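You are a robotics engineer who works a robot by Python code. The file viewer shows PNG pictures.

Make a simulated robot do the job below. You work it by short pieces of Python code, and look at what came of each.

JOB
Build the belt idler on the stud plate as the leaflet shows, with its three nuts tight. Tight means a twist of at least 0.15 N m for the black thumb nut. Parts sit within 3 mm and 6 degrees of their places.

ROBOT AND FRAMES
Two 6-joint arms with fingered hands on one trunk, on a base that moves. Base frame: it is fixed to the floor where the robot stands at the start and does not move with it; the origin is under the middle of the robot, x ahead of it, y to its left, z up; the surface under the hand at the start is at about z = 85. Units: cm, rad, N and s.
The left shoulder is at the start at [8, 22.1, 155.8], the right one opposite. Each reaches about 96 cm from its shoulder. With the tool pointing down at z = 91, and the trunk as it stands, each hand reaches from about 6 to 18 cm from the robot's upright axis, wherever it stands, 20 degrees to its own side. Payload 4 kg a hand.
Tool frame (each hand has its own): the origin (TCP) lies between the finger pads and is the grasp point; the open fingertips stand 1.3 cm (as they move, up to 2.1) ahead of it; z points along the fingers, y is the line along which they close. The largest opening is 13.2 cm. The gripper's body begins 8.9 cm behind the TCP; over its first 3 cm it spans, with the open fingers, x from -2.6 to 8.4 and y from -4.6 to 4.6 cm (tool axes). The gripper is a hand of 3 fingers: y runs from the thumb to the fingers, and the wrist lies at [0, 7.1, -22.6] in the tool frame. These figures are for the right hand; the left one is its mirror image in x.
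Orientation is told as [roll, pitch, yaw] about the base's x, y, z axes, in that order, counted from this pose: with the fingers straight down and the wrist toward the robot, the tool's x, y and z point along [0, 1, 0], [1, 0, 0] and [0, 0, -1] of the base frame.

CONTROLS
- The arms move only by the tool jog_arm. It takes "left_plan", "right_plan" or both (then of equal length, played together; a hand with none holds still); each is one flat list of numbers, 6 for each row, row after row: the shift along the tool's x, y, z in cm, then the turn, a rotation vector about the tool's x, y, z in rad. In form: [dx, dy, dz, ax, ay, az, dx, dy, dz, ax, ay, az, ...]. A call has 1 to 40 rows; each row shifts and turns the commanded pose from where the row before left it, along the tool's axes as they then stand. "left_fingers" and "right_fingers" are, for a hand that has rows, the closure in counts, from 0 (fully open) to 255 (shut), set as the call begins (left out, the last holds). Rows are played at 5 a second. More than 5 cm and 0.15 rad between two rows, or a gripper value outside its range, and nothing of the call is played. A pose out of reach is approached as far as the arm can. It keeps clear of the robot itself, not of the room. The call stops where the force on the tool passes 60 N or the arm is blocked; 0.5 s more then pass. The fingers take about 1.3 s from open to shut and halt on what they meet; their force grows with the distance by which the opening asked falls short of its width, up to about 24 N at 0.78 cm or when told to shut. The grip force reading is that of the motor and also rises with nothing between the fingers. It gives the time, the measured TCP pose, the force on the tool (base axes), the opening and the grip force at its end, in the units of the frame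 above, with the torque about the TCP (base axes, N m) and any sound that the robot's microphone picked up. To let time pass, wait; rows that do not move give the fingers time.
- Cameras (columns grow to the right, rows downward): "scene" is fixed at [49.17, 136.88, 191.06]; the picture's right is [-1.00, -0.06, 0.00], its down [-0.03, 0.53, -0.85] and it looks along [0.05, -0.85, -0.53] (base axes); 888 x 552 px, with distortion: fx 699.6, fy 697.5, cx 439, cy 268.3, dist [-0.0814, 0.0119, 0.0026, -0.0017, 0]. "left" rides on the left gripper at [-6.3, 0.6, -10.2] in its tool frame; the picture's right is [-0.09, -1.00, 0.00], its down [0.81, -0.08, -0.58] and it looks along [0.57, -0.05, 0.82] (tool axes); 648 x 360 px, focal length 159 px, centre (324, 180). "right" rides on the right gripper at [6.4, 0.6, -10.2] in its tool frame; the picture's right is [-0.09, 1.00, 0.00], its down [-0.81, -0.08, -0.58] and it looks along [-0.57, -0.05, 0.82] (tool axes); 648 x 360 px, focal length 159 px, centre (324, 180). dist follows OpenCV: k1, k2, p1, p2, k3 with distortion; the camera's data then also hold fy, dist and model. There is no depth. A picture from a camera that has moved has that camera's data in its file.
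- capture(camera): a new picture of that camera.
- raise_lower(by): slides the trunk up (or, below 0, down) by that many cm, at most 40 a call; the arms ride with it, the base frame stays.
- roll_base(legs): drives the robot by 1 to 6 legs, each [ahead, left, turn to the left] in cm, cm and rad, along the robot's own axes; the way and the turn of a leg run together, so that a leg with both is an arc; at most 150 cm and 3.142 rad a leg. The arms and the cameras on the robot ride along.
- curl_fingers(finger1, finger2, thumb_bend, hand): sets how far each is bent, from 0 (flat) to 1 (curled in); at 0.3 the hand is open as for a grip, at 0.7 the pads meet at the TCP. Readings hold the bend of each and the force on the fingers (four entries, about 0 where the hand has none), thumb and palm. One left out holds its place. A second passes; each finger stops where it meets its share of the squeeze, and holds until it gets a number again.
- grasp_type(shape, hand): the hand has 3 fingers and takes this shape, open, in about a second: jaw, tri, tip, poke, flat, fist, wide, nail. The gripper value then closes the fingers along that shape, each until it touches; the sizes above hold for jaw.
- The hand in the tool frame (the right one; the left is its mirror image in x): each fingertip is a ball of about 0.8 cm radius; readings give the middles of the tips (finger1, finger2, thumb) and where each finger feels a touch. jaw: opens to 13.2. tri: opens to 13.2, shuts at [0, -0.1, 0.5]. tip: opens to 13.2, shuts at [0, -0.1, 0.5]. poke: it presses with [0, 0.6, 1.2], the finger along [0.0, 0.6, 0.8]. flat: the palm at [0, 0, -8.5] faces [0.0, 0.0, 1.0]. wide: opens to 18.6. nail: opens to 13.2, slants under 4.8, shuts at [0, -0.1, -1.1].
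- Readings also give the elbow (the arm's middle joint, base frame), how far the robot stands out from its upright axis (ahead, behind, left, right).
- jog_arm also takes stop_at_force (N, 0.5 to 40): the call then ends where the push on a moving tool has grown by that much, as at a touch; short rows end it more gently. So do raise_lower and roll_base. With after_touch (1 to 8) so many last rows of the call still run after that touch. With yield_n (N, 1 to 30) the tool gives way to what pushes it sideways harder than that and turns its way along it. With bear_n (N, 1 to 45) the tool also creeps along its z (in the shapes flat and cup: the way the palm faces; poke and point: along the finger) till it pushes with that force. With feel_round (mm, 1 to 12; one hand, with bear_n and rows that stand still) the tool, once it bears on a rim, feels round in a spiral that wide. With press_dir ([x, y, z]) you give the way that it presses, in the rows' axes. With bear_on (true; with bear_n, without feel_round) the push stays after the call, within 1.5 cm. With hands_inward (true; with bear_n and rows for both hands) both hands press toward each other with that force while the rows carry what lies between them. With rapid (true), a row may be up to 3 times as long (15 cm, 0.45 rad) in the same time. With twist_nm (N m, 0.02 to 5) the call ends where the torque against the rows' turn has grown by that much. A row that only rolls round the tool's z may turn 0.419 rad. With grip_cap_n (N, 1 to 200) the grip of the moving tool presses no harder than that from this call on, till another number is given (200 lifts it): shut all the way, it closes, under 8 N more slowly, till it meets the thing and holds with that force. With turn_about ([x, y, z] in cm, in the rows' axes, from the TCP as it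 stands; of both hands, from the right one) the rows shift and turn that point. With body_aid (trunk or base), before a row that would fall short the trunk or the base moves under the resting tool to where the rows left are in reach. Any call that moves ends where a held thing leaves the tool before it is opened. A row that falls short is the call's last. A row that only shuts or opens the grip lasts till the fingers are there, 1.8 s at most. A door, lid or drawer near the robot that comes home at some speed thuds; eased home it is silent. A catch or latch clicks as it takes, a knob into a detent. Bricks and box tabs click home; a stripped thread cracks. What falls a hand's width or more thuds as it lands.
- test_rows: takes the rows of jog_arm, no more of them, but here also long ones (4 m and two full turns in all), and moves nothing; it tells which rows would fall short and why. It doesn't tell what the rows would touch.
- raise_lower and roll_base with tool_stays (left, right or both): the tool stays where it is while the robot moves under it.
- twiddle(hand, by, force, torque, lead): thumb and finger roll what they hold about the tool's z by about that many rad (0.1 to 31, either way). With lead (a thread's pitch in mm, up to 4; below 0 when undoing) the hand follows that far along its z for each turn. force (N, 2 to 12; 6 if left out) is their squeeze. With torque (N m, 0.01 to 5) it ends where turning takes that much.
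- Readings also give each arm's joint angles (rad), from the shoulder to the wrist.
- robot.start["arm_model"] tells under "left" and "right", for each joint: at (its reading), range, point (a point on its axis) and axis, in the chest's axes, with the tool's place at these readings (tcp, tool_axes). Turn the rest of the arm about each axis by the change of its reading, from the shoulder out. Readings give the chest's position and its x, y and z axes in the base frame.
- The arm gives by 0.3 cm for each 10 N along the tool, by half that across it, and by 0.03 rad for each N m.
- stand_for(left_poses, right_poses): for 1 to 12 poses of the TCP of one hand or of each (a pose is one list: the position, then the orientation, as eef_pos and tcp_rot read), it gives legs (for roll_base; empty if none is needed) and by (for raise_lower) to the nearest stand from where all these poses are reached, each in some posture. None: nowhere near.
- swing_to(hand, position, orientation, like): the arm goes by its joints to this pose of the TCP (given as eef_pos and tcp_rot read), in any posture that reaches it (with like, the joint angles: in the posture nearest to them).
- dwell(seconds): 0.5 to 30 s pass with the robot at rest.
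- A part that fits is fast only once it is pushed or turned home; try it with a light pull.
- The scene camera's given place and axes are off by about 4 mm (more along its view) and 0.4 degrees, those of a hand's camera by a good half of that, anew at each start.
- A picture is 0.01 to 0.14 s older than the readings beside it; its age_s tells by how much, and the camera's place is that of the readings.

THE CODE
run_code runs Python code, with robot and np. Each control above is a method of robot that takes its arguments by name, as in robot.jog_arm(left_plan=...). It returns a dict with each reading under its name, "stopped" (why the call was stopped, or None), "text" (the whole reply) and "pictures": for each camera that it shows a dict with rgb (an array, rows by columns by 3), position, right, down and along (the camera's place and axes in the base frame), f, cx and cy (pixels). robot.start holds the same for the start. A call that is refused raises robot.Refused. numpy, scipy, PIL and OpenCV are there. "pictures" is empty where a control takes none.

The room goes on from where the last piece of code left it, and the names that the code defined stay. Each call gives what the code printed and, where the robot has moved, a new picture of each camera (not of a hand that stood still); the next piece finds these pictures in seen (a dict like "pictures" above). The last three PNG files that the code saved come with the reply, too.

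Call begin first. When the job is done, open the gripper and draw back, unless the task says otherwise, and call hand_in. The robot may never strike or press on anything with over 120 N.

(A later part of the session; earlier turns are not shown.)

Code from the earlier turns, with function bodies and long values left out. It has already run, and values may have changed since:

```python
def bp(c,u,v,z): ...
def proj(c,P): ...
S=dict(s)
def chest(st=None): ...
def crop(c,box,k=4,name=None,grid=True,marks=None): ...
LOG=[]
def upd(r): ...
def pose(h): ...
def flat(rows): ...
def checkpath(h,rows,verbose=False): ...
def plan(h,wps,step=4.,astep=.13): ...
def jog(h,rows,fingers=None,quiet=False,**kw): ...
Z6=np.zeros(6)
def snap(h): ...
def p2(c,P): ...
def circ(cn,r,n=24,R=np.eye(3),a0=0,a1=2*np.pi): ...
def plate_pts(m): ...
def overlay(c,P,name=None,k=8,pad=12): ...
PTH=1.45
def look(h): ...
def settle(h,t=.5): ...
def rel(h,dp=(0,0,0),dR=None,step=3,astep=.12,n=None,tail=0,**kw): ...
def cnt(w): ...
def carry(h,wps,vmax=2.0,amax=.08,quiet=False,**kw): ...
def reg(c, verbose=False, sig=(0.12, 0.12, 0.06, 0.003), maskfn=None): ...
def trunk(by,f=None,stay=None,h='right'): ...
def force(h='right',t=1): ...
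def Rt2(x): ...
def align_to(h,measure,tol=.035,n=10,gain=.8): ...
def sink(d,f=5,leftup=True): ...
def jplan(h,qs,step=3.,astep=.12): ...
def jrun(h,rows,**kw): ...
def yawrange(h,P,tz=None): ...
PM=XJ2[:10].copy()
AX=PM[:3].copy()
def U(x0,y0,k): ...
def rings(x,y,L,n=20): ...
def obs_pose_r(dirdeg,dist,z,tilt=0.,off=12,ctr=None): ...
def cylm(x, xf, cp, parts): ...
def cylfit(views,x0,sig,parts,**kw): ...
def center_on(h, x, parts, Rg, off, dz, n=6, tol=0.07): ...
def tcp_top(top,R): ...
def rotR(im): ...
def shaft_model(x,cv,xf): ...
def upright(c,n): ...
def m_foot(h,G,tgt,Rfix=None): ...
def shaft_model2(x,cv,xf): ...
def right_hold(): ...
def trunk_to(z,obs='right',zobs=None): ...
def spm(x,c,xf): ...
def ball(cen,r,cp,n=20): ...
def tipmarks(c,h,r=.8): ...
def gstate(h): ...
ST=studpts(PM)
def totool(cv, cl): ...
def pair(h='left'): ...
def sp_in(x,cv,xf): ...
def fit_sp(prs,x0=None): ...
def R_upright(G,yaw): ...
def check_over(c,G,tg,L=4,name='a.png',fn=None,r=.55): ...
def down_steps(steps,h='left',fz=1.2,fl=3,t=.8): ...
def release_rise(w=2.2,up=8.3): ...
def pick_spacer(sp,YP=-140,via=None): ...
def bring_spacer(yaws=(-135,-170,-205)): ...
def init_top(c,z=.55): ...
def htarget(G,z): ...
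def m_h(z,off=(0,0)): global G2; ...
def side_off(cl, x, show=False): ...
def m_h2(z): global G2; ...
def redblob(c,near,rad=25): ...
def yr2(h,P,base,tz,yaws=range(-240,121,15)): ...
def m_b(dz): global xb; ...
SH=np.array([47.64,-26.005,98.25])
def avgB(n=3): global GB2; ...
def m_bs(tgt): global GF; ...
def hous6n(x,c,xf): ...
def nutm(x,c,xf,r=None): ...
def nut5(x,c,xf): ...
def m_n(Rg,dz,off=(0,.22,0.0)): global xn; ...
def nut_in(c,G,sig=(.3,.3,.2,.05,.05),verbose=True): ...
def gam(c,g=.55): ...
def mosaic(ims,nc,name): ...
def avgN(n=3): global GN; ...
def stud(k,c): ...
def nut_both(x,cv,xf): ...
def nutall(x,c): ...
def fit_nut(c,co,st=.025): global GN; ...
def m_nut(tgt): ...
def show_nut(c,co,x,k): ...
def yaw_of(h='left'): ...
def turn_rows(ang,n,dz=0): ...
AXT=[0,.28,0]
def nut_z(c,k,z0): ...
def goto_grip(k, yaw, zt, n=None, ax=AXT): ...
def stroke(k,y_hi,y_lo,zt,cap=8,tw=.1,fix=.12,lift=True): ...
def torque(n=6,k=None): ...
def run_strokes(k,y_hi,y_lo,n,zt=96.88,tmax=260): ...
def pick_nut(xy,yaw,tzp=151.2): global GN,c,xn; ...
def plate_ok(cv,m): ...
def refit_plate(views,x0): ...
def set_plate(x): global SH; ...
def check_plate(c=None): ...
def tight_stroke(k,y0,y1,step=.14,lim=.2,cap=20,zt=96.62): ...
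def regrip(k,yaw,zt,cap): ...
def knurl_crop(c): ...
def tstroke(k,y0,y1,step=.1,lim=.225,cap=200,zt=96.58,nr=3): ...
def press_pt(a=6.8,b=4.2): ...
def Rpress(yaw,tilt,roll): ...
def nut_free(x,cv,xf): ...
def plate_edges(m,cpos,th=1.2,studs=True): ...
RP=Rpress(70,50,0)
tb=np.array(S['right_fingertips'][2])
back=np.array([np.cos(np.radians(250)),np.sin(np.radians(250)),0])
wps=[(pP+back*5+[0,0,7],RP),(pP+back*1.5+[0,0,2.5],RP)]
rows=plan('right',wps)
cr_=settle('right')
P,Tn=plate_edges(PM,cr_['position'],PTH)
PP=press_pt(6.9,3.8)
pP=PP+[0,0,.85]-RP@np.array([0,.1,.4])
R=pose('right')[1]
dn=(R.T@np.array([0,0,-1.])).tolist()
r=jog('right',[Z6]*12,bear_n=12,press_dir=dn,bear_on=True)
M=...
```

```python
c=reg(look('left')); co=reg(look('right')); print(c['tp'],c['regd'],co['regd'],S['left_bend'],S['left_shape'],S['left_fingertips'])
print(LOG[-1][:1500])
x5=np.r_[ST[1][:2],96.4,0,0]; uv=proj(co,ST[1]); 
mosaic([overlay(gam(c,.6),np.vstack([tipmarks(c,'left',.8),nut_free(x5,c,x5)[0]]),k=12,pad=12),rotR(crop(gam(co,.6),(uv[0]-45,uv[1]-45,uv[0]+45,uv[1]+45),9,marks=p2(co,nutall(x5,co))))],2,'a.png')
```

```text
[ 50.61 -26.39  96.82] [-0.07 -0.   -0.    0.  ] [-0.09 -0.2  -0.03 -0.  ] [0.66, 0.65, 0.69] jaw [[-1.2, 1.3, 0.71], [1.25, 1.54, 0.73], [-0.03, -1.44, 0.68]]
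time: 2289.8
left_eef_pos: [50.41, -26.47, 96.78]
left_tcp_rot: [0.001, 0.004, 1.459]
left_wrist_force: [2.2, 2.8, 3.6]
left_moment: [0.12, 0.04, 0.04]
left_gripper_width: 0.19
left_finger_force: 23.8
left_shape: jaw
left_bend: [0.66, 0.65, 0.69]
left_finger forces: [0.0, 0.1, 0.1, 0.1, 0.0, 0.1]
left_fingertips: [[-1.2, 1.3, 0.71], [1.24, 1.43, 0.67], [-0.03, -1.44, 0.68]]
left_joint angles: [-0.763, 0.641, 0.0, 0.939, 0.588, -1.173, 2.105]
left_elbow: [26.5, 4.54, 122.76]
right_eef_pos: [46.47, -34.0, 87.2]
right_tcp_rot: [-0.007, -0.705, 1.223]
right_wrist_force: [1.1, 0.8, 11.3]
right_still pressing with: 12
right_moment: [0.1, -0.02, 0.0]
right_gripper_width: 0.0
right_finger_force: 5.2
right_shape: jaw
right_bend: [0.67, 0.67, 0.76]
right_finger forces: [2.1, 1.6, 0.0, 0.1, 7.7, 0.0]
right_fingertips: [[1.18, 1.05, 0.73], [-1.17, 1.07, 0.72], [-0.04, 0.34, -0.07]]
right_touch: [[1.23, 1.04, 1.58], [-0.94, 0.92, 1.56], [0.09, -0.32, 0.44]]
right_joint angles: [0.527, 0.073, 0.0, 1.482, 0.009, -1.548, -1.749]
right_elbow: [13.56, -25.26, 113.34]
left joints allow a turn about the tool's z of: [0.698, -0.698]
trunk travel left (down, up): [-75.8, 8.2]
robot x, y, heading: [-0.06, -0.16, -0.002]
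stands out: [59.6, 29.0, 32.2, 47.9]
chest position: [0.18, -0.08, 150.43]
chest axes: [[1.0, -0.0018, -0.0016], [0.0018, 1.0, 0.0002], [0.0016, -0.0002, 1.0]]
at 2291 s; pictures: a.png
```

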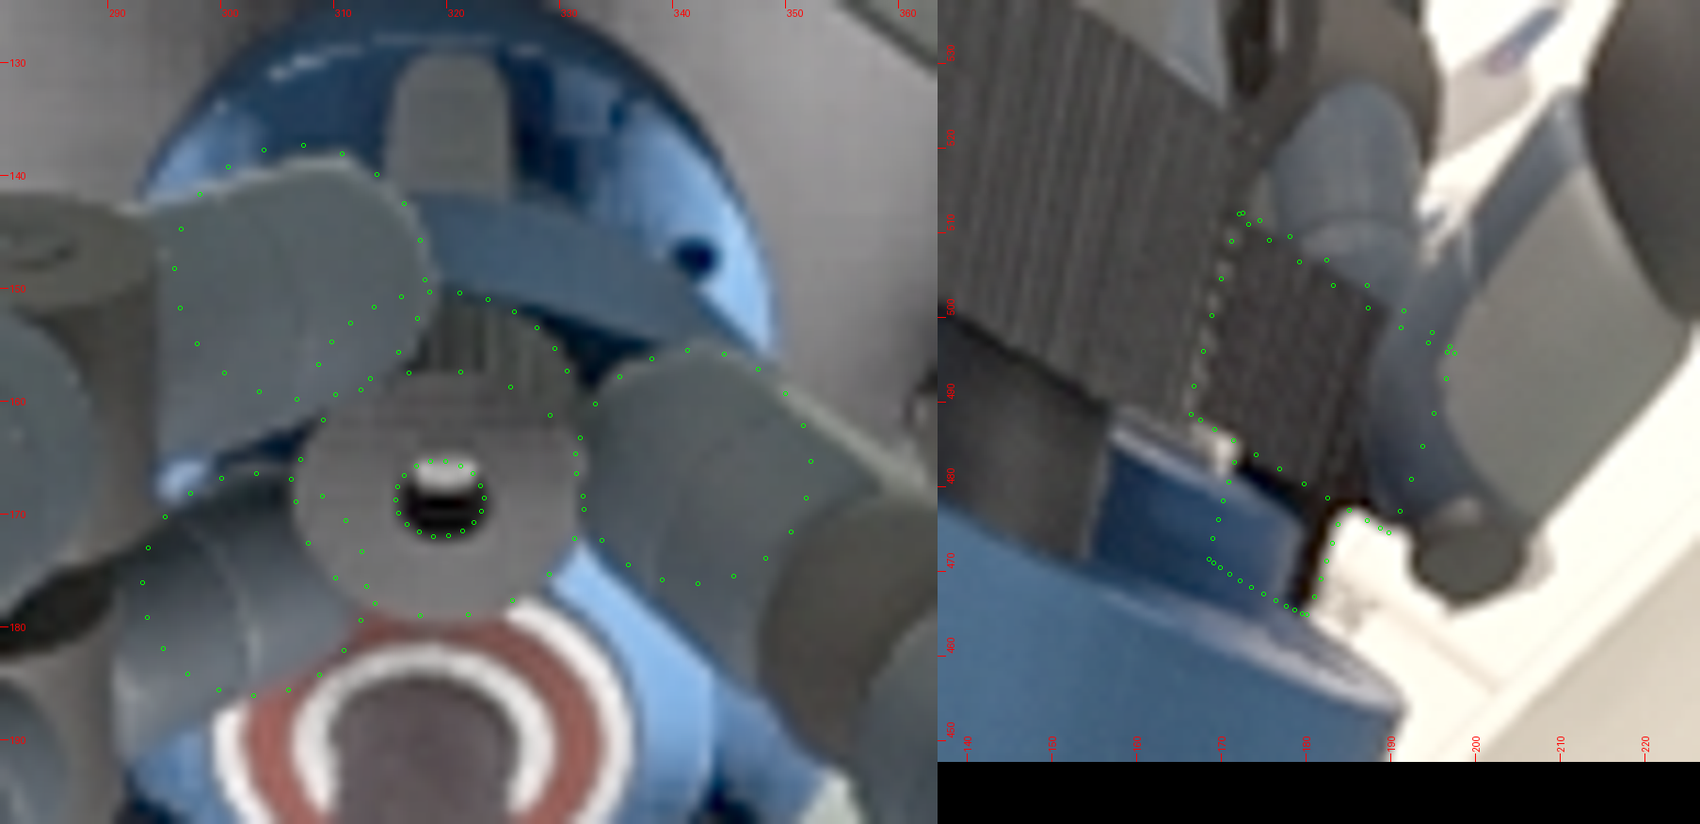

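```python
r=jog('right',[Z6]*3); print([l for l in r['text'].split('\n') if l.startswith(('left_finger','left_touch','left_wrist','right_wrist','right_still','left_gripper','right_finger f'))])
r=upd(robot.dwell(seconds=1)); print([l for l in r['text'].split('\n') if l.startswith(('left_finger','left_touch','left_wrist','right_wrist','right_still','left_gripper','right_finger f'))])
```

```text
right t 2291.9 pos [ 46.47 -34.    87.2 ] rot [-0.007, -0.705, 1.223] F [0.7, 0.9, 11.5] M [0.08, -0.02, 0.02] w 0.0 gf 5.1 stop None
['left_wrist_force: [3.3, 3.0, 3.8]', 'left_gripper_width: 0.18', 'left_finger_force: 24.4', 'left_finger forces: [0.0, 0.0, 0.0, 0.0, 0.0, 0.1]', 'left_fingertips: [[-1.2, 1.3, 0.71], [1.25, 1.54, 0.73], [-0.03, -1.44, 0.68]]', 'right_wrist_force: [0.7, 0.9, 11.5]', 'right_finger forces: [2.1, 1.7, 0.0, 0.0, 7.8, 0.1]']
['left_wrist_force: [3.3, 3.1, 3.7]', 'left_gripper_width: 0.18', 'left_finger_force: 23.8', 'left_finger forces: [0.0, 0.0, 0.0, 0.0, 0.0, 0.0]', 'left_fingertips: [[-1.16, 1.22, 0.71], [1.25, 1.54, 0.73], [-0.03, -1.44, 0.68]]', 'right_wrist_force: [1.8, 1.1, 11.8]', 'right_finger forces: [2.1, 1.7, 0.0, 0.0, 7.9, 0.1]']
at 2293 s; pictures: scene
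```

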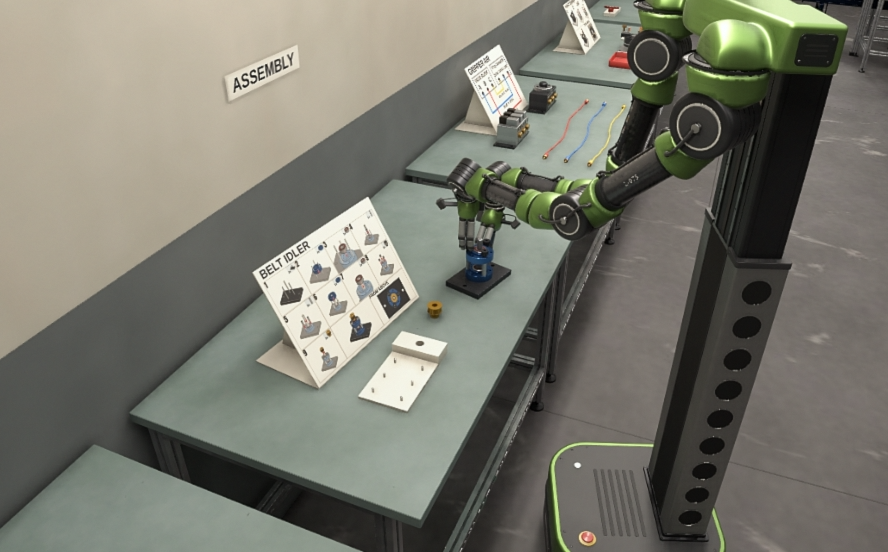

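```python
regrip(1,91,96.8,8); print(S['left_bend'],'left_touch' in LOG[-1] , S['right_wrist_force'])
r=jog('left',[Z6]*4,fingers=255,grip_cap_n=16); gstate('left'); print(S['left_bend']); torque(2)
```

```text
e [-0.08  0.08  0.1 ] regd [-0.07 -0.17 -0.04 -0.  ] ztop 96.45318847459946 [0.1, 0.0, 0.0, 0.0, 0.0, 0.0]
   tips [[-1.25, 1.67, 0.48], [1.18, 1.23, 0.47], [0.0, -1.34, 0.35]] F [3.5, 2.9, 0.0, 0.0, 4.0, 0.0] gf 5.8 w 1.12 touch [[-0.87, 1.07, 0.55], [0.61, 0.84, 0.53], [0.0, -0.68, 0.48]]
   F [-0.66  1.62 -0.05] M [0.03, -0.005, 0.025] about stud 0.024 Mz list [0.01, 0.04] [3.4, 2.7, 0.0, 0.0, 3.9, 0.1]
[0.65, 0.67, 0.66] True [0.9, 2.9, 13.6]
left t 2304.2 pos [ 50.33 -26.47  96.61] rot [0.001, -0.002, 1.583] F [-0.3, 2.4, 0.9] M [0.04, 0.01, 0.04] w 1.26 gf 11.8 stop None
   tips [[-1.23, 1.49, 0.49], [1.18, 1.23, 0.47], [0.05, -1.28, 0.35]] F [6.3, 4.8, 0.1, 0.1, 8.6, 0.1] gf 11.8 w 1.26 touch [[-0.87, 0.97, 0.5], [0.64, 0.93, 0.49], [0.02, -0.64, 0.23]]
[0.66, 0.68, 0.66]
   F [-0.77  1.56 -0.02] M [0.025, -0.01, 0.025] about stud 0.023 Mz list [0.02, 0.03] [6.3, 4.9, 0.0, 0.0, 8.5, 0.0]
at 2305 s; pictures: scene, left
```

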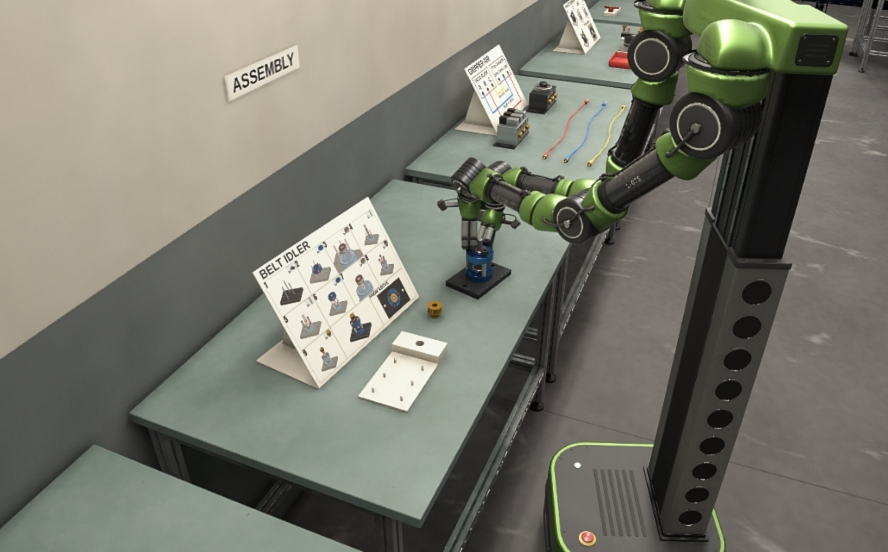

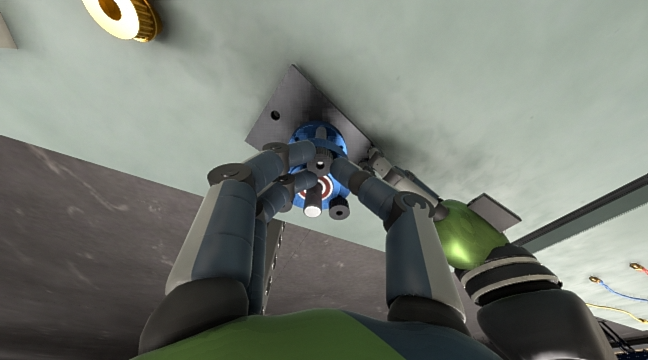

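```python
M=tstroke(1,90,47,step=.13,zt=96.62); print(M,S['right_wrist_force'])
```

```text
e [ 0.   -0.02 -0.01] regd [ 0.04 -0.12 -0.01 -0.  ] ztop 96.38547949234889 [0.0, 0.1, 0.0, 0.0, 0.0, 0.0]
   tips [[-1.18, 1.14, 0.38], [1.23, 1.4, 0.54], [-0.04, -1.21, 0.31]] F [11.3, 13.8, 0.1, 0.1, 21.0, 0.1] gf 23.7 w 1.18 touch [[-0.72, 0.89, 0.4], [1.03, 1.05, 0.69], [-0.05, -0.6, 0.32]]
   F [ 3.18 -2.16 -0.03] M [0.065, -0.065, -0.105] about stud -0.098 Mz list [-0.09, -0.12] [11.2, 13.8, 0.1, 0.1, 21.1, 0.0]
  yaw 83.0 m0 0.08 M 0.068 F [1.87, -1.75, -0.18] w 1.23 [11.4, 14.1, 0.0, 0.0, 22.6, 0.0] plate 0.00  
  yaw 75.7 m0 0.05 M 0.043 F [1.26, -1.45, -0.01] w 1.24 [10.4, 14.2, 0.0, 0.0, 21.4, 0.1] plate 0.00  
  yaw 68.6 m0 0.04 M 0.089 F [0.78, -1.33, -0.01] w 1.24 [10.3, 14.3, 0.0, 0.1, 21.3, 0.0] plate 0.00  
  yaw 61.4 m0 0.08 M 0.076 F [-1.46, -3.21, 0.6] w 1.23 [9.8, 14.1, 0.0, 0.0, 23.0, 0.1] plate 0.00  
  yaw 54.0 m0 0.02 M 0.022 F [-2.92, -6.2, -0.42] w 0.77 [13.5, 14.9, 0.0, 0.0, 19.5, 0.0] plate 0.00  
  yaw 46.8 m0 0.07 M 0.077 F [-0.16, -7.83, -0.38] w 0.77 [14.6, 14.8, 0.0, 0.1, 20.1, 0.1] plate 0.00  
0.08904499074065081 [-0.8, 3.4, 14.6]
at 2328 s; pictures: scene, left
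```

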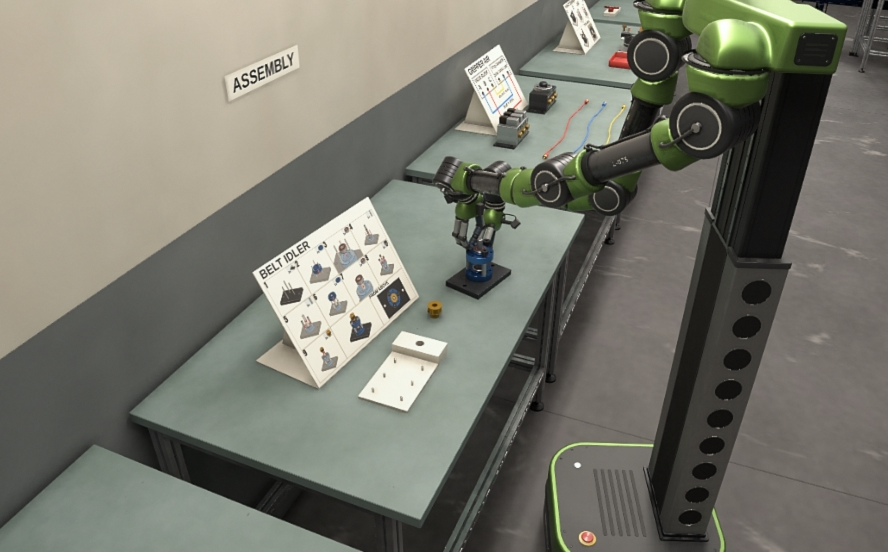

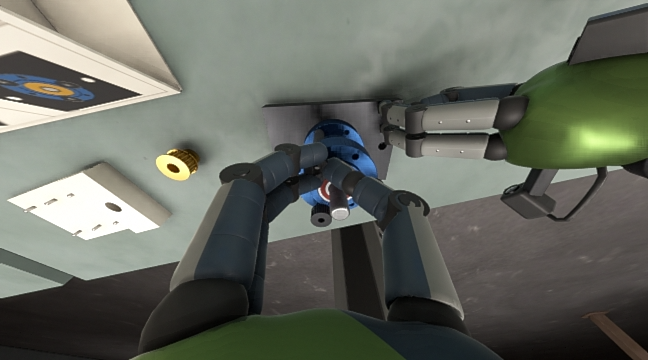

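```python
def tstroke(k,y0,y1,step=.1,lim=.225,cap=200,zt=96.58,nr=3,wmin=.7,pics=None):
    import io,contextlib
    regrip(k,y0,zt,cap)
    n=int(round(np.radians(y0-y1)/step)); step=np.radians(y0-y1)/n; best=0
    if pics is not None: pics.append((yaw_of(),0,look('right')))
    for i in range(n):
        r=jog('left',turn_rows(step,2 if step>.06 else 1)+[Z6],turn_about=AXT,quiet=True); m0=r['left_moment'][2]
        with contextlib.redirect_stdout(io.StringIO()): M=torque(nr)
        best=max(best,M); ff=S['left_finger forces']
        print('  yaw %.1f m0 %.2f M %.3f'%(yaw_of(),m0,M),'F',np.round(S['left_mean force'],1),'w',S['left_gripper_width'],ff[:2]+ff[4:5],S['left_touch'],r['stopped'] or '',r.get('heard') or '')
        if pics is not None: pics.append((yaw_of(),M,look('right')))
        if M>lim or S['left_gripper_width']<wmin: break
    check_plate(look('right')); return best
M=tstroke(1,88,54,step=.15,zt=96.68); print(M,S['right_wrist_force'])
if M<.21: M=tstroke(1,88,54,step=.15,zt=96.68); print(M,S['right_wrist_force'])
```

```text
Traceback (most recent call last):
  File "code203", line 14, in <module>
    M=tstroke(1,88,54,step=.15,zt=96.68); print(M,S['right_wrist_force'])
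  File "code203", line 3, in tstroke
    regrip(k,y0,zt,cap)
    ~~~~~~^^^^^^^^^^^^^
  File "code183", line 3, in regrip
    goto_grip(k,yaw,zt+.2)
    ~~~~~~~~~^^^^^^^^^^^^^
  File "code158", line 12, in goto_grip
    if r['stopped'] or 'out of reach' in r['text'] or np.linalg.norm(r['left_wrist_force'])>5: raise Exception(r['text'])
                                                                                               ^^^^^^^^^^^^^^^^^^^^^^^^^^
Exception: time: 2332.2
left_eef_pos: [51.39, -26.45, 96.98]
left_tcp_rot: [-0.021, -0.002, 1.531]
left_wrist_force: [7.2, -9.7, 6.8]
left_moment: [0.22, 0.02, -0.29]
left_gripper_width: 2.63
left_finger_force: 0.1
left_shape: jaw
left_bend: [0.68, 0.57, 0.63]
left_finger forces: [38.5, 21.7, 0.1, 0.0, 0.0, 0.0]
left_fingertips: [[-1.17, 1.32, 0.28], [1.15, 3.01, 0.69], [0.01, -2.19, 0.45]]
left_touch: [[-0.81, 1.83, 0.76], [0.73, 3.05, 1.47], -]
left_joint angles: [-0.764, 0.639, 0.0, 0.956, 0.545, -1.136, 2.171]
left_elbow: [26.18, 4.16, 122.67]
right_eef_pos: [46.64, -34.1, 87.13]
right_tcp_rot: [-0.012, -0.709, 1.229]
right_wrist_force: [0.6, 0.6, 10.1]
right_moment: [0.11, -0.16, -0.02]
right_gripper_width: 0.0
right_finger_force: 4.9
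right_shape: jaw
right_bend: [0.71, 0.67, 0.7]
right_finger forces: [0.1, 10.5, 0.0, 0.0, 0.0, 0.0]
right_fingertips: [[1.2, 0.44, 0.51], [-1.19, 1.06, 0.75], [0.08, -0.08, 0.32]]
right_touch: [-, [-0.8, 0.91, 1.68], -]
right_joint angles: [0.527, 0.07, 0.0, 1.485, 0.012, -1.546, -1.749]
right_elbow: [13.54, -24.97, 113.49]
left joints allow a turn about the tool's z of: [0.698, -0.524]
trunk travel left (down, up): [-75.8, 8.2]
robot x, y, heading: [-0.05, -0.16, -0.002]
stands out: [60.2, 29.0, 31.9, 48.1]
chest position: [0.32, -0.37, 150.46]
chest axes: [[1.0, -0.0015, -0.0022], [0.0015, 1.0, 0.0021], [0.0022, -0.0021, 1.0]]
at 2332 s; pictures: scene, left
```

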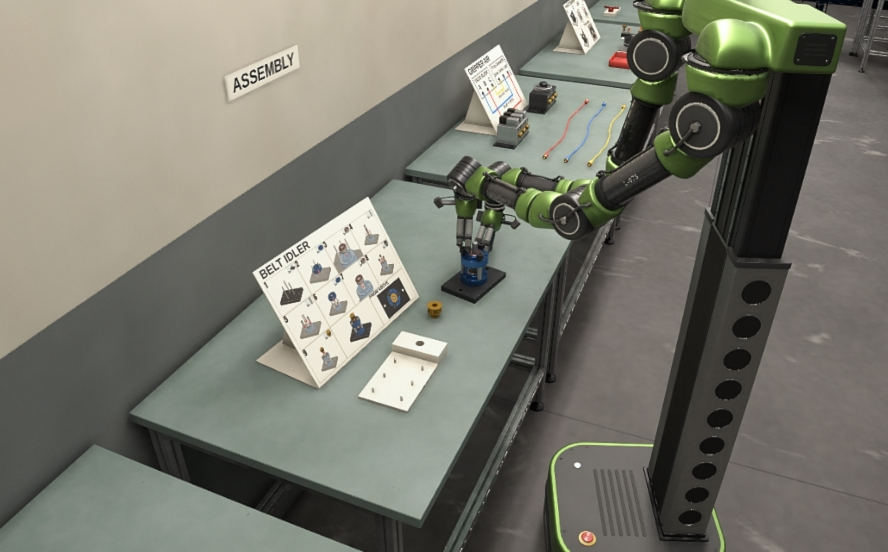

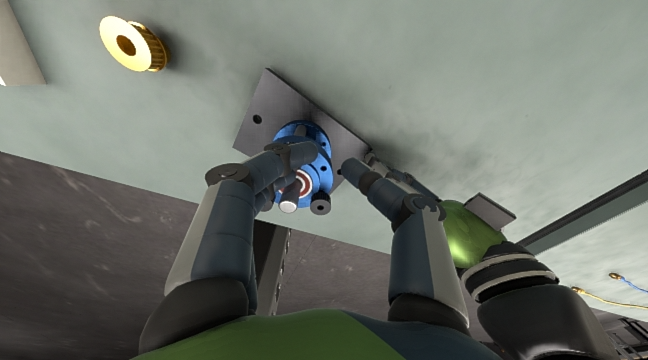

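```python
for l in LOG[-3:]:
    print([x for x in l.split('\n') if x.startswith(('time','left_eef','left_wrist_force','left_touch','left_fingertips','left_finger forces','right_wrist','right_eef','heard'))])
cl=look('left'); cr_=look('right')
h1=bp(cl,257.5,119,86.536); print('hole',h1)
mosaic([crop(gam(cl,.7),(225,60,385,225),6),crop(gam(cr_,.7),(270,0,560,220),3)],2,'a.png')
```

```text
['time: 2326.2', 'left_eef_pos: [50.14, -26.52, 96.26]', 'left_wrist_force: [-1.9, -7.6, -0.1]', 'left_finger forces: [14.6, 14.9, 0.1, 0.1, 20.1, 0.0]', 'left_fingertips: [[-1.19, 0.73, 0.33], [1.2, 0.6, 0.35], [-0.08, -0.72, 0.08]]', 'left_touch: [[-0.94, 0.75, 0.6], [0.93, 0.82, 0.36], [0.09, -0.51, 0.11]]', 'right_eef_pos: [46.5, -34.05, 87.34]', 'right_wrist_force: [0.5, 2.4, 15.4]']
['time: 2330.3', 'left_eef_pos: [49.65, -26.95, 96.87]', 'left_wrist_force: [-14.6, -11.9, 5.7]', 'left_finger forces: [29.6, 19.0, 0.0, 0.0, 0.1, 0.0]', 'left_fingertips: [[-1.1, 1.65, 0.28], [1.19, 3.29, 0.7], [0.01, -2.19, 0.45]]', 'left_touch: [[-0.73, 2.22, 0.71], [0.7, 3.35, 1.4], -]', 'right_eef_pos: [46.46, -34.21, 87.28]', 'right_wrist_force: [2.5, 1.3, 14.1]']
['time: 2332.2', 'left_eef_pos: [51.39, -26.45, 96.98]', 'left_wrist_force: [7.2, -9.7, 6.8]', 'left_finger forces: [38.5, 21.7, 0.1, 0.0, 0.0, 0.0]', 'left_fingertips: [[-1.17, 1.32, 0.28], [1.15, 3.01, 0.69], [0.01, -2.19, 0.45]]', 'left_touch: [[-0.81, 1.83, 0.76], [0.73, 3.05, 1.47], -]', 'right_eef_pos: [46.64, -34.1, 87.13]', 'right_wrist_force: [0.6, 0.6, 10.1]']
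hole [ 52.22 -18.37  86.54]
at 2332 s; pictures: a.png
```

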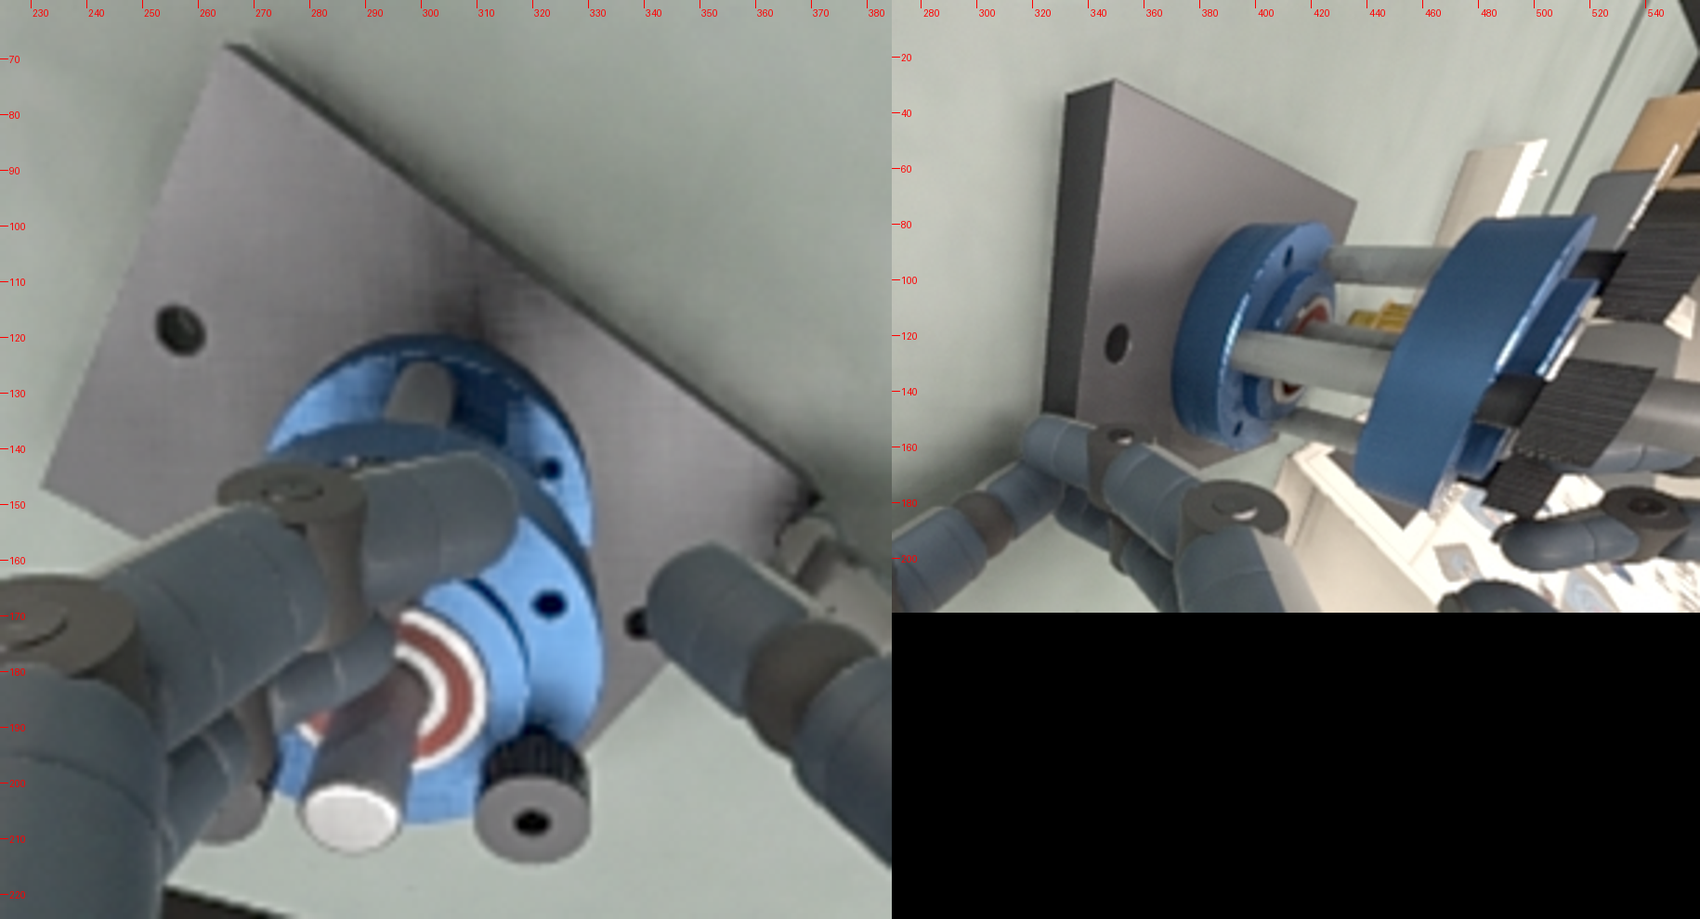

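```python
r=upd(robot.curl_fingers(finger1=.73,finger2=.5,hand='left')); print([x for x in r['text'].split('\n') if x.startswith(('time','left_eef','left_wrist_force','left_touch','left_fingertips','left_finger forces','left_bend','right_wrist','heard'))])
r=upd(robot.dwell(seconds=1)); print([x for x in r['text'].split('\n') if x.startswith(('time','left_eef','left_wrist_force','left_touch','left_fingertips','left_finger forces','left_bend','right_wrist','heard'))])
```

```text
['time: 2333.7', 'left_eef_pos: [51.08, -26.22, 96.49]', 'left_wrist_force: [0.5, 0.5, 1.0]', 'left_bend: [0.74, 0.5, 0.63]', 'left_finger forces: [0.8, 0.0, 0.1, 0.0, 0.1, 0.0]', 'left_fingertips: [[-1.2, -0.11, 0.21], [1.17, 3.96, 0.55], [0.01, -2.19, 0.45]]', 'left_touch: [[-1.04, 1.25, 0.03], -, -]', 'right_wrist_force: [1.8, 1.0, 9.2]']
['time: 2334.8', 'left_eef_pos: [51.09, -26.22, 96.49]', 'left_wrist_force: [-0.7, -0.2, 1.0]', 'left_bend: [0.74, 0.5, 0.63]', 'left_finger forces: [0.7, 0.0, 0.0, 0.0, 0.1, 0.0]', 'left_fingertips: [[-1.2, -0.11, 0.21], [1.33, 4.16, 0.56], [0.01, -2.19, 0.45]]', 'left_touch: [[-1.06, 1.18, 0.14], -, -]', 'right_wrist_force: [2.8, 1.7, 9.4]']
at 2335 s; pictures: scene, left
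```

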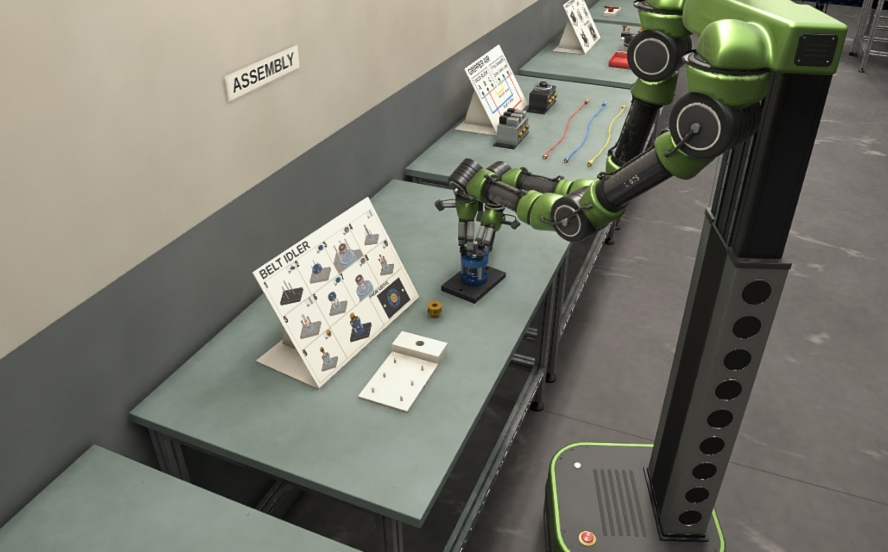

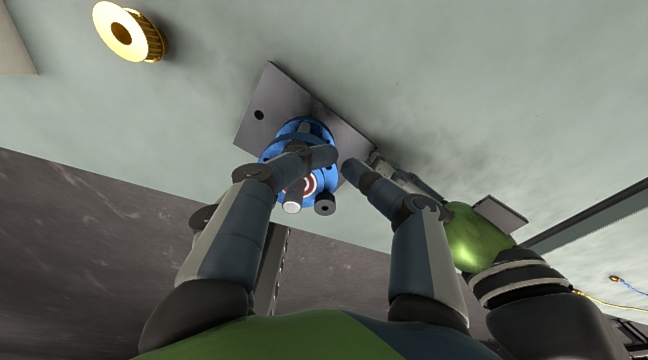

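```python
trunk(1.5,f=5,h='left'); print(S['right_wrist_force']); trunk(3.5,f=5,h='left')
r=upd(robot.grasp_type(shape='jaw',hand='left')); jog('left',[Z6]*4,fingers=cnt(4))
cl=settle('left'); cr_=look('right')
crop(gam(cl,.7),(215,40,405,225),6,'a.png')
```

```text
left t 2338.8 pos [ 51.15 -26.34  97.98] rot [-0.009, -0.004, 1.543] F [0.1, -0.1, -0.5] M [-0.01, 0.0, -0.02] w 0.85 gf 0.0 stop None
[-0.1, 0.0, 0.9]
left t 2342.0 pos [ 51.1  -26.27 101.43] rot [-0.007, -0.004, 1.543] F [0.0, 0.1, 0.3] M [0.03, -0.03, 0.0] w 0.85 gf 0.0 stop None
left t 2346.9 pos [ 51.04 -26.18 101.49] rot [-0.009, -0.004, 1.543] F [0.3, 0.0, 0.1] M [-0.01, -0.01, 0.02] w 3.92 gf 0.0 stop None
at 2348 s; pictures: scene, right, left, a.png
```

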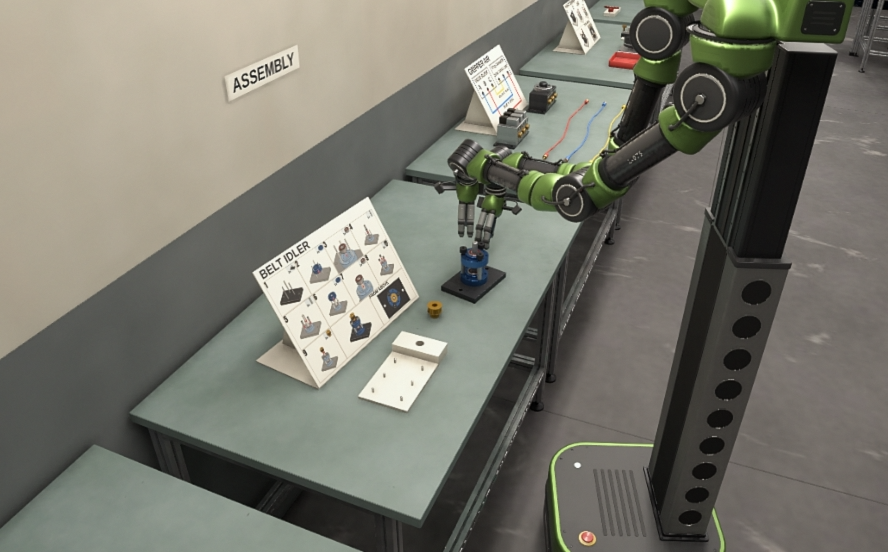

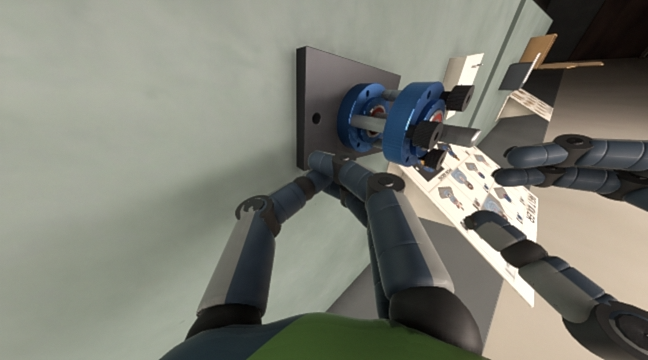

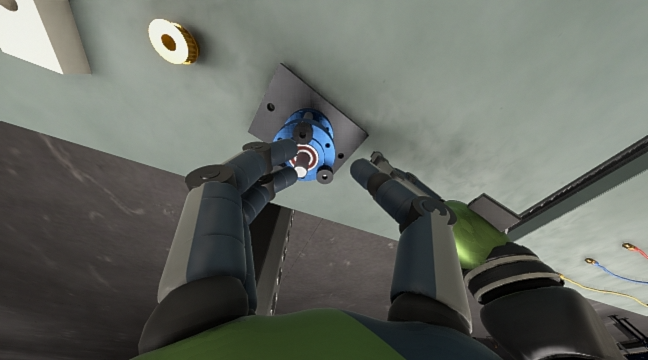

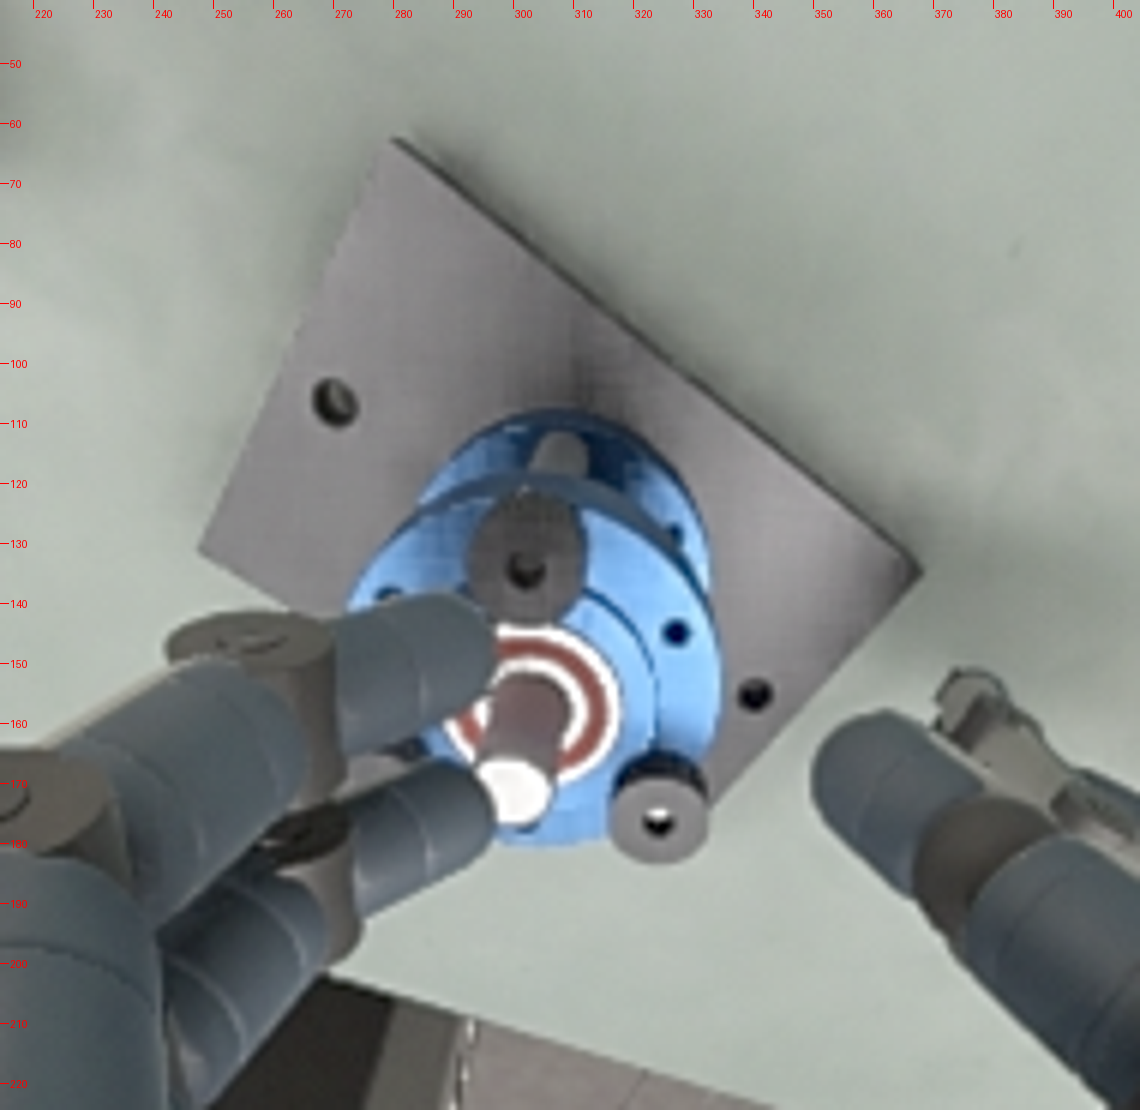

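```python
import inspect
h1=bp(cl,270.3,106.3,86.536); h2=bp(cl,340.3,155.2,86.536); print(h1,h2,np.linalg.norm(h2-h1))
print(plate_pts(PM)[1])
```

```text
[ 52.18 -18.21  86.54] [ 45.12 -29.33  86.54] 13.178518104239071
[array([ 43.53, -31.22,  86.54]), array([ 51.1 , -20.41,  86.54])]
at 2348 s; pictures: none, as the robot has not moved
```

```python
th=np.arctan2(*(h2-h1)[[1,0]]); print(th)
xp=refit_plate([cl,cr_],np.r_[(h1+h2)/2,th]); print(xp); set_plate(xp)
ims=[]
for c in (cl,cr_):
    P,Tn=plate_edges(PM,c['position'],PTH)
    P=np.vstack([P]+[circ(np.r_[ST[k][:2],96.4],1.0,16)[0] for k in range(3)]+[circ(SH,.75,12)[0]])
    uv=p2(c,P); m=(uv[:,0]>0)&(uv[:,0]<648)&(uv[:,1]>0)&(uv[:,1]<360)
    ims.append(overlay(c,P[m],k=4))
mosaic(ims,2,'a.png')
print(ST,SH)
```

```text
-2.1362747672911535
fit [48.549, -23.753, 86.499, -2.137] 
 sd [0.009, 0.008, 0.015, 0.002] n 100 / 146 cost 35.7
[ 48.55 -23.75  86.5   -2.14]
plate [ 48.55 -23.75  86.54  -2.14] turned deg -4.15 moved [0.95 2.3  0.  ]
[[ 46.88 -26.38  95.81]
 [ 51.66 -23.89  95.81]
 [ 47.11 -20.99  95.81]] [ 48.6  -23.71  98.25]
at 2348 s; pictures: a.png
```

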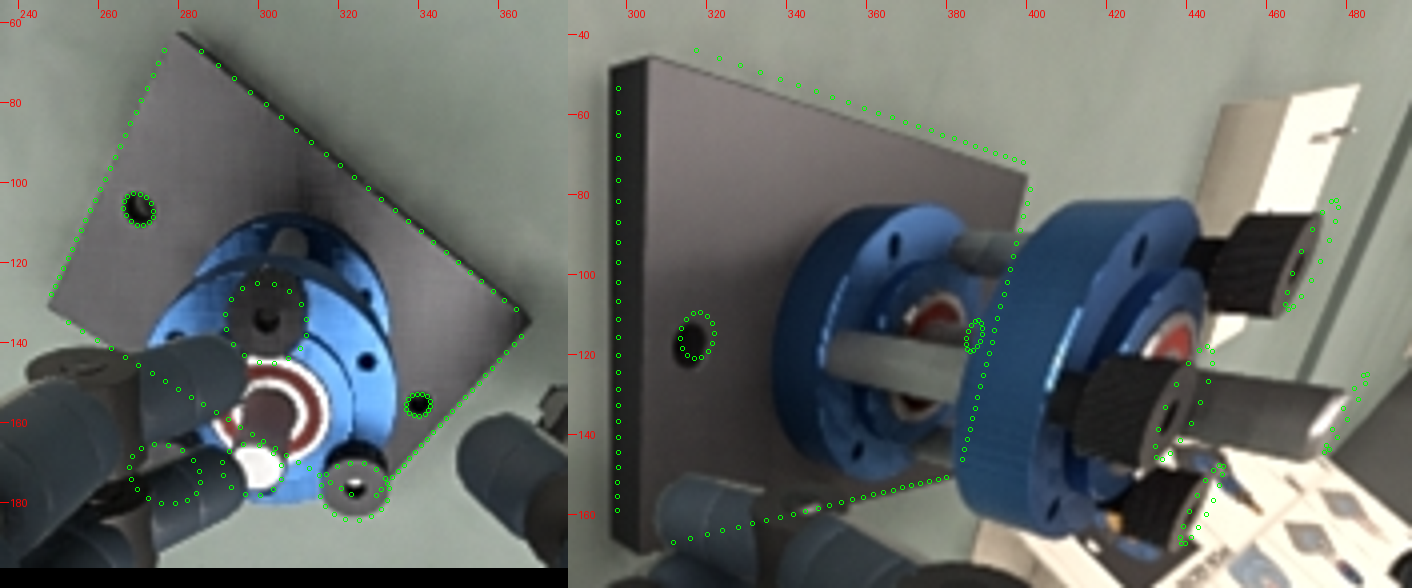

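```python
print(chest()[0],pose('left')[0],pose('right')[0])
r=trunk(-4.2,stay='both'); print(chest()[0],pose('left')[0],pose('right')[0])
cl=settle('left'); cr_=look('right')
for c in (cl,cr_): print(refit_plate([c],PM[:4]))
for k in range(3): print(k, np.degrees(np.arctan2(*(ST[k]-AX)[[1,0]])), yawrange('left',np.r_[ST[k][:2],96.7]))
print(S['left_joint angles'] if 'left_joint angles' in S else [k for k in S])
```

```text
[  0.27  -0.33 155.41] [ 51.03 -26.19 101.49] [ 46.31 -33.91  91.7 ]
right t 2351.2 pos [ 46.32 -33.94  91.75] rot [-0.004, -0.701, 1.222] F [0.7, -0.3, 0.1] M [-0.04, 0.0, 0.03] w 0.0 gf 24.6 stop None
[  0.27  -0.19 151.47] [ 51.   -26.21 101.48] [ 46.32 -33.94  91.75]
fit [48.544, -23.748, 86.502, -2.138] 
 sd [0.009, 0.008, 0.015, 0.002] n 83 / 86 cost 15.4
[ 48.54 -23.75  86.5   -2.14]
fit [48.645, -24.092, 86.498, -2.138] 
 sd [0.007, 0.013, 0.016, 0.001] n 64 / 64 cost 13.6
[ 48.64 -24.09  86.5   -2.14]
0 -122.45768243955229 -240(0.07+) -210(0.35-) -195(0.66-) -180(0.78-) -165(0.65-) -150(0.53-) -135(0.44-) 30(0.43+) 45(0.51+) 60(0.62+) 75(0.75+) 90(0.72+) 105(0.41+) 120(0.07+)
1 -2.457682439552362 -240(0.19+) -210(0.25-) -195(0.58-) -180(0.85-) -165(0.72-) -150(0.61-) -135(0.40-) 45(0.46+) 60(0.62+) 75(0.74+) 90(0.83+) 105(0.53+) 120(0.19+)
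2 117.54231756044773 -240(0.14+) -210(0.26-) -195(0.57-) -180(0.74-) -165(0.60-) -150(0.46-) -135(0.33-) -120(0.22-) -105(0.13-) -90(0.09-) -75(0.15-) -15(0.10+) 0(0.10+) 15(0.16+) 30(0.25+) 45(0.37+) 60(0.51+) 75(0.65+) 90(0.75+) 105(0.46+) 120(0.14+)
[-0.764, 0.621, 0.0, 1.091, 0.518, -1.241, 2.253]
at 2352 s; pictures: scene
```

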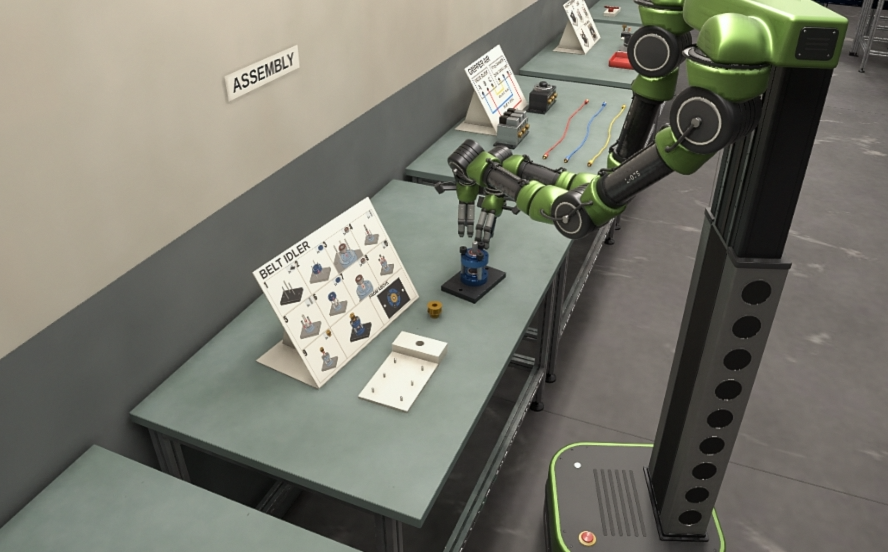

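```python
PP=press_pt(6.9,3.8); off=np.array([.1,-.3,0]); pP=PP+off+[0,0,.85]-RP@[0,.1,.4]
print(PP,pP,pose('right')[0],S['right_fingertips'])
carry('right',[(pP+[0,0,1.3],RP)],vmax=1.5)
c=settle('right'); R=pose('right')[1]
crop(c,(200,0,560,300),3,'a.png',marks=p2(c,np.array([PP+off])))
```

```text
[ 48.05 -31.61  86.54] [ 48.04 -32.23  87.63] [ 46.33 -33.94  91.75] [[1.21, -0.17, 0.25], [-1.24, 0.3, 0.47], [-0.02, 0.07, 0.14]]
right t 2355.9 pos [ 48.04 -32.18  89.02] rot [0.001, -0.701, 1.219] F [-0.4, -0.4, 0.2] M [0.01, -0.01, -0.01] w 0.0 gf 24.0 stop None
at 2357 s; pictures: scene, right, a.png
```

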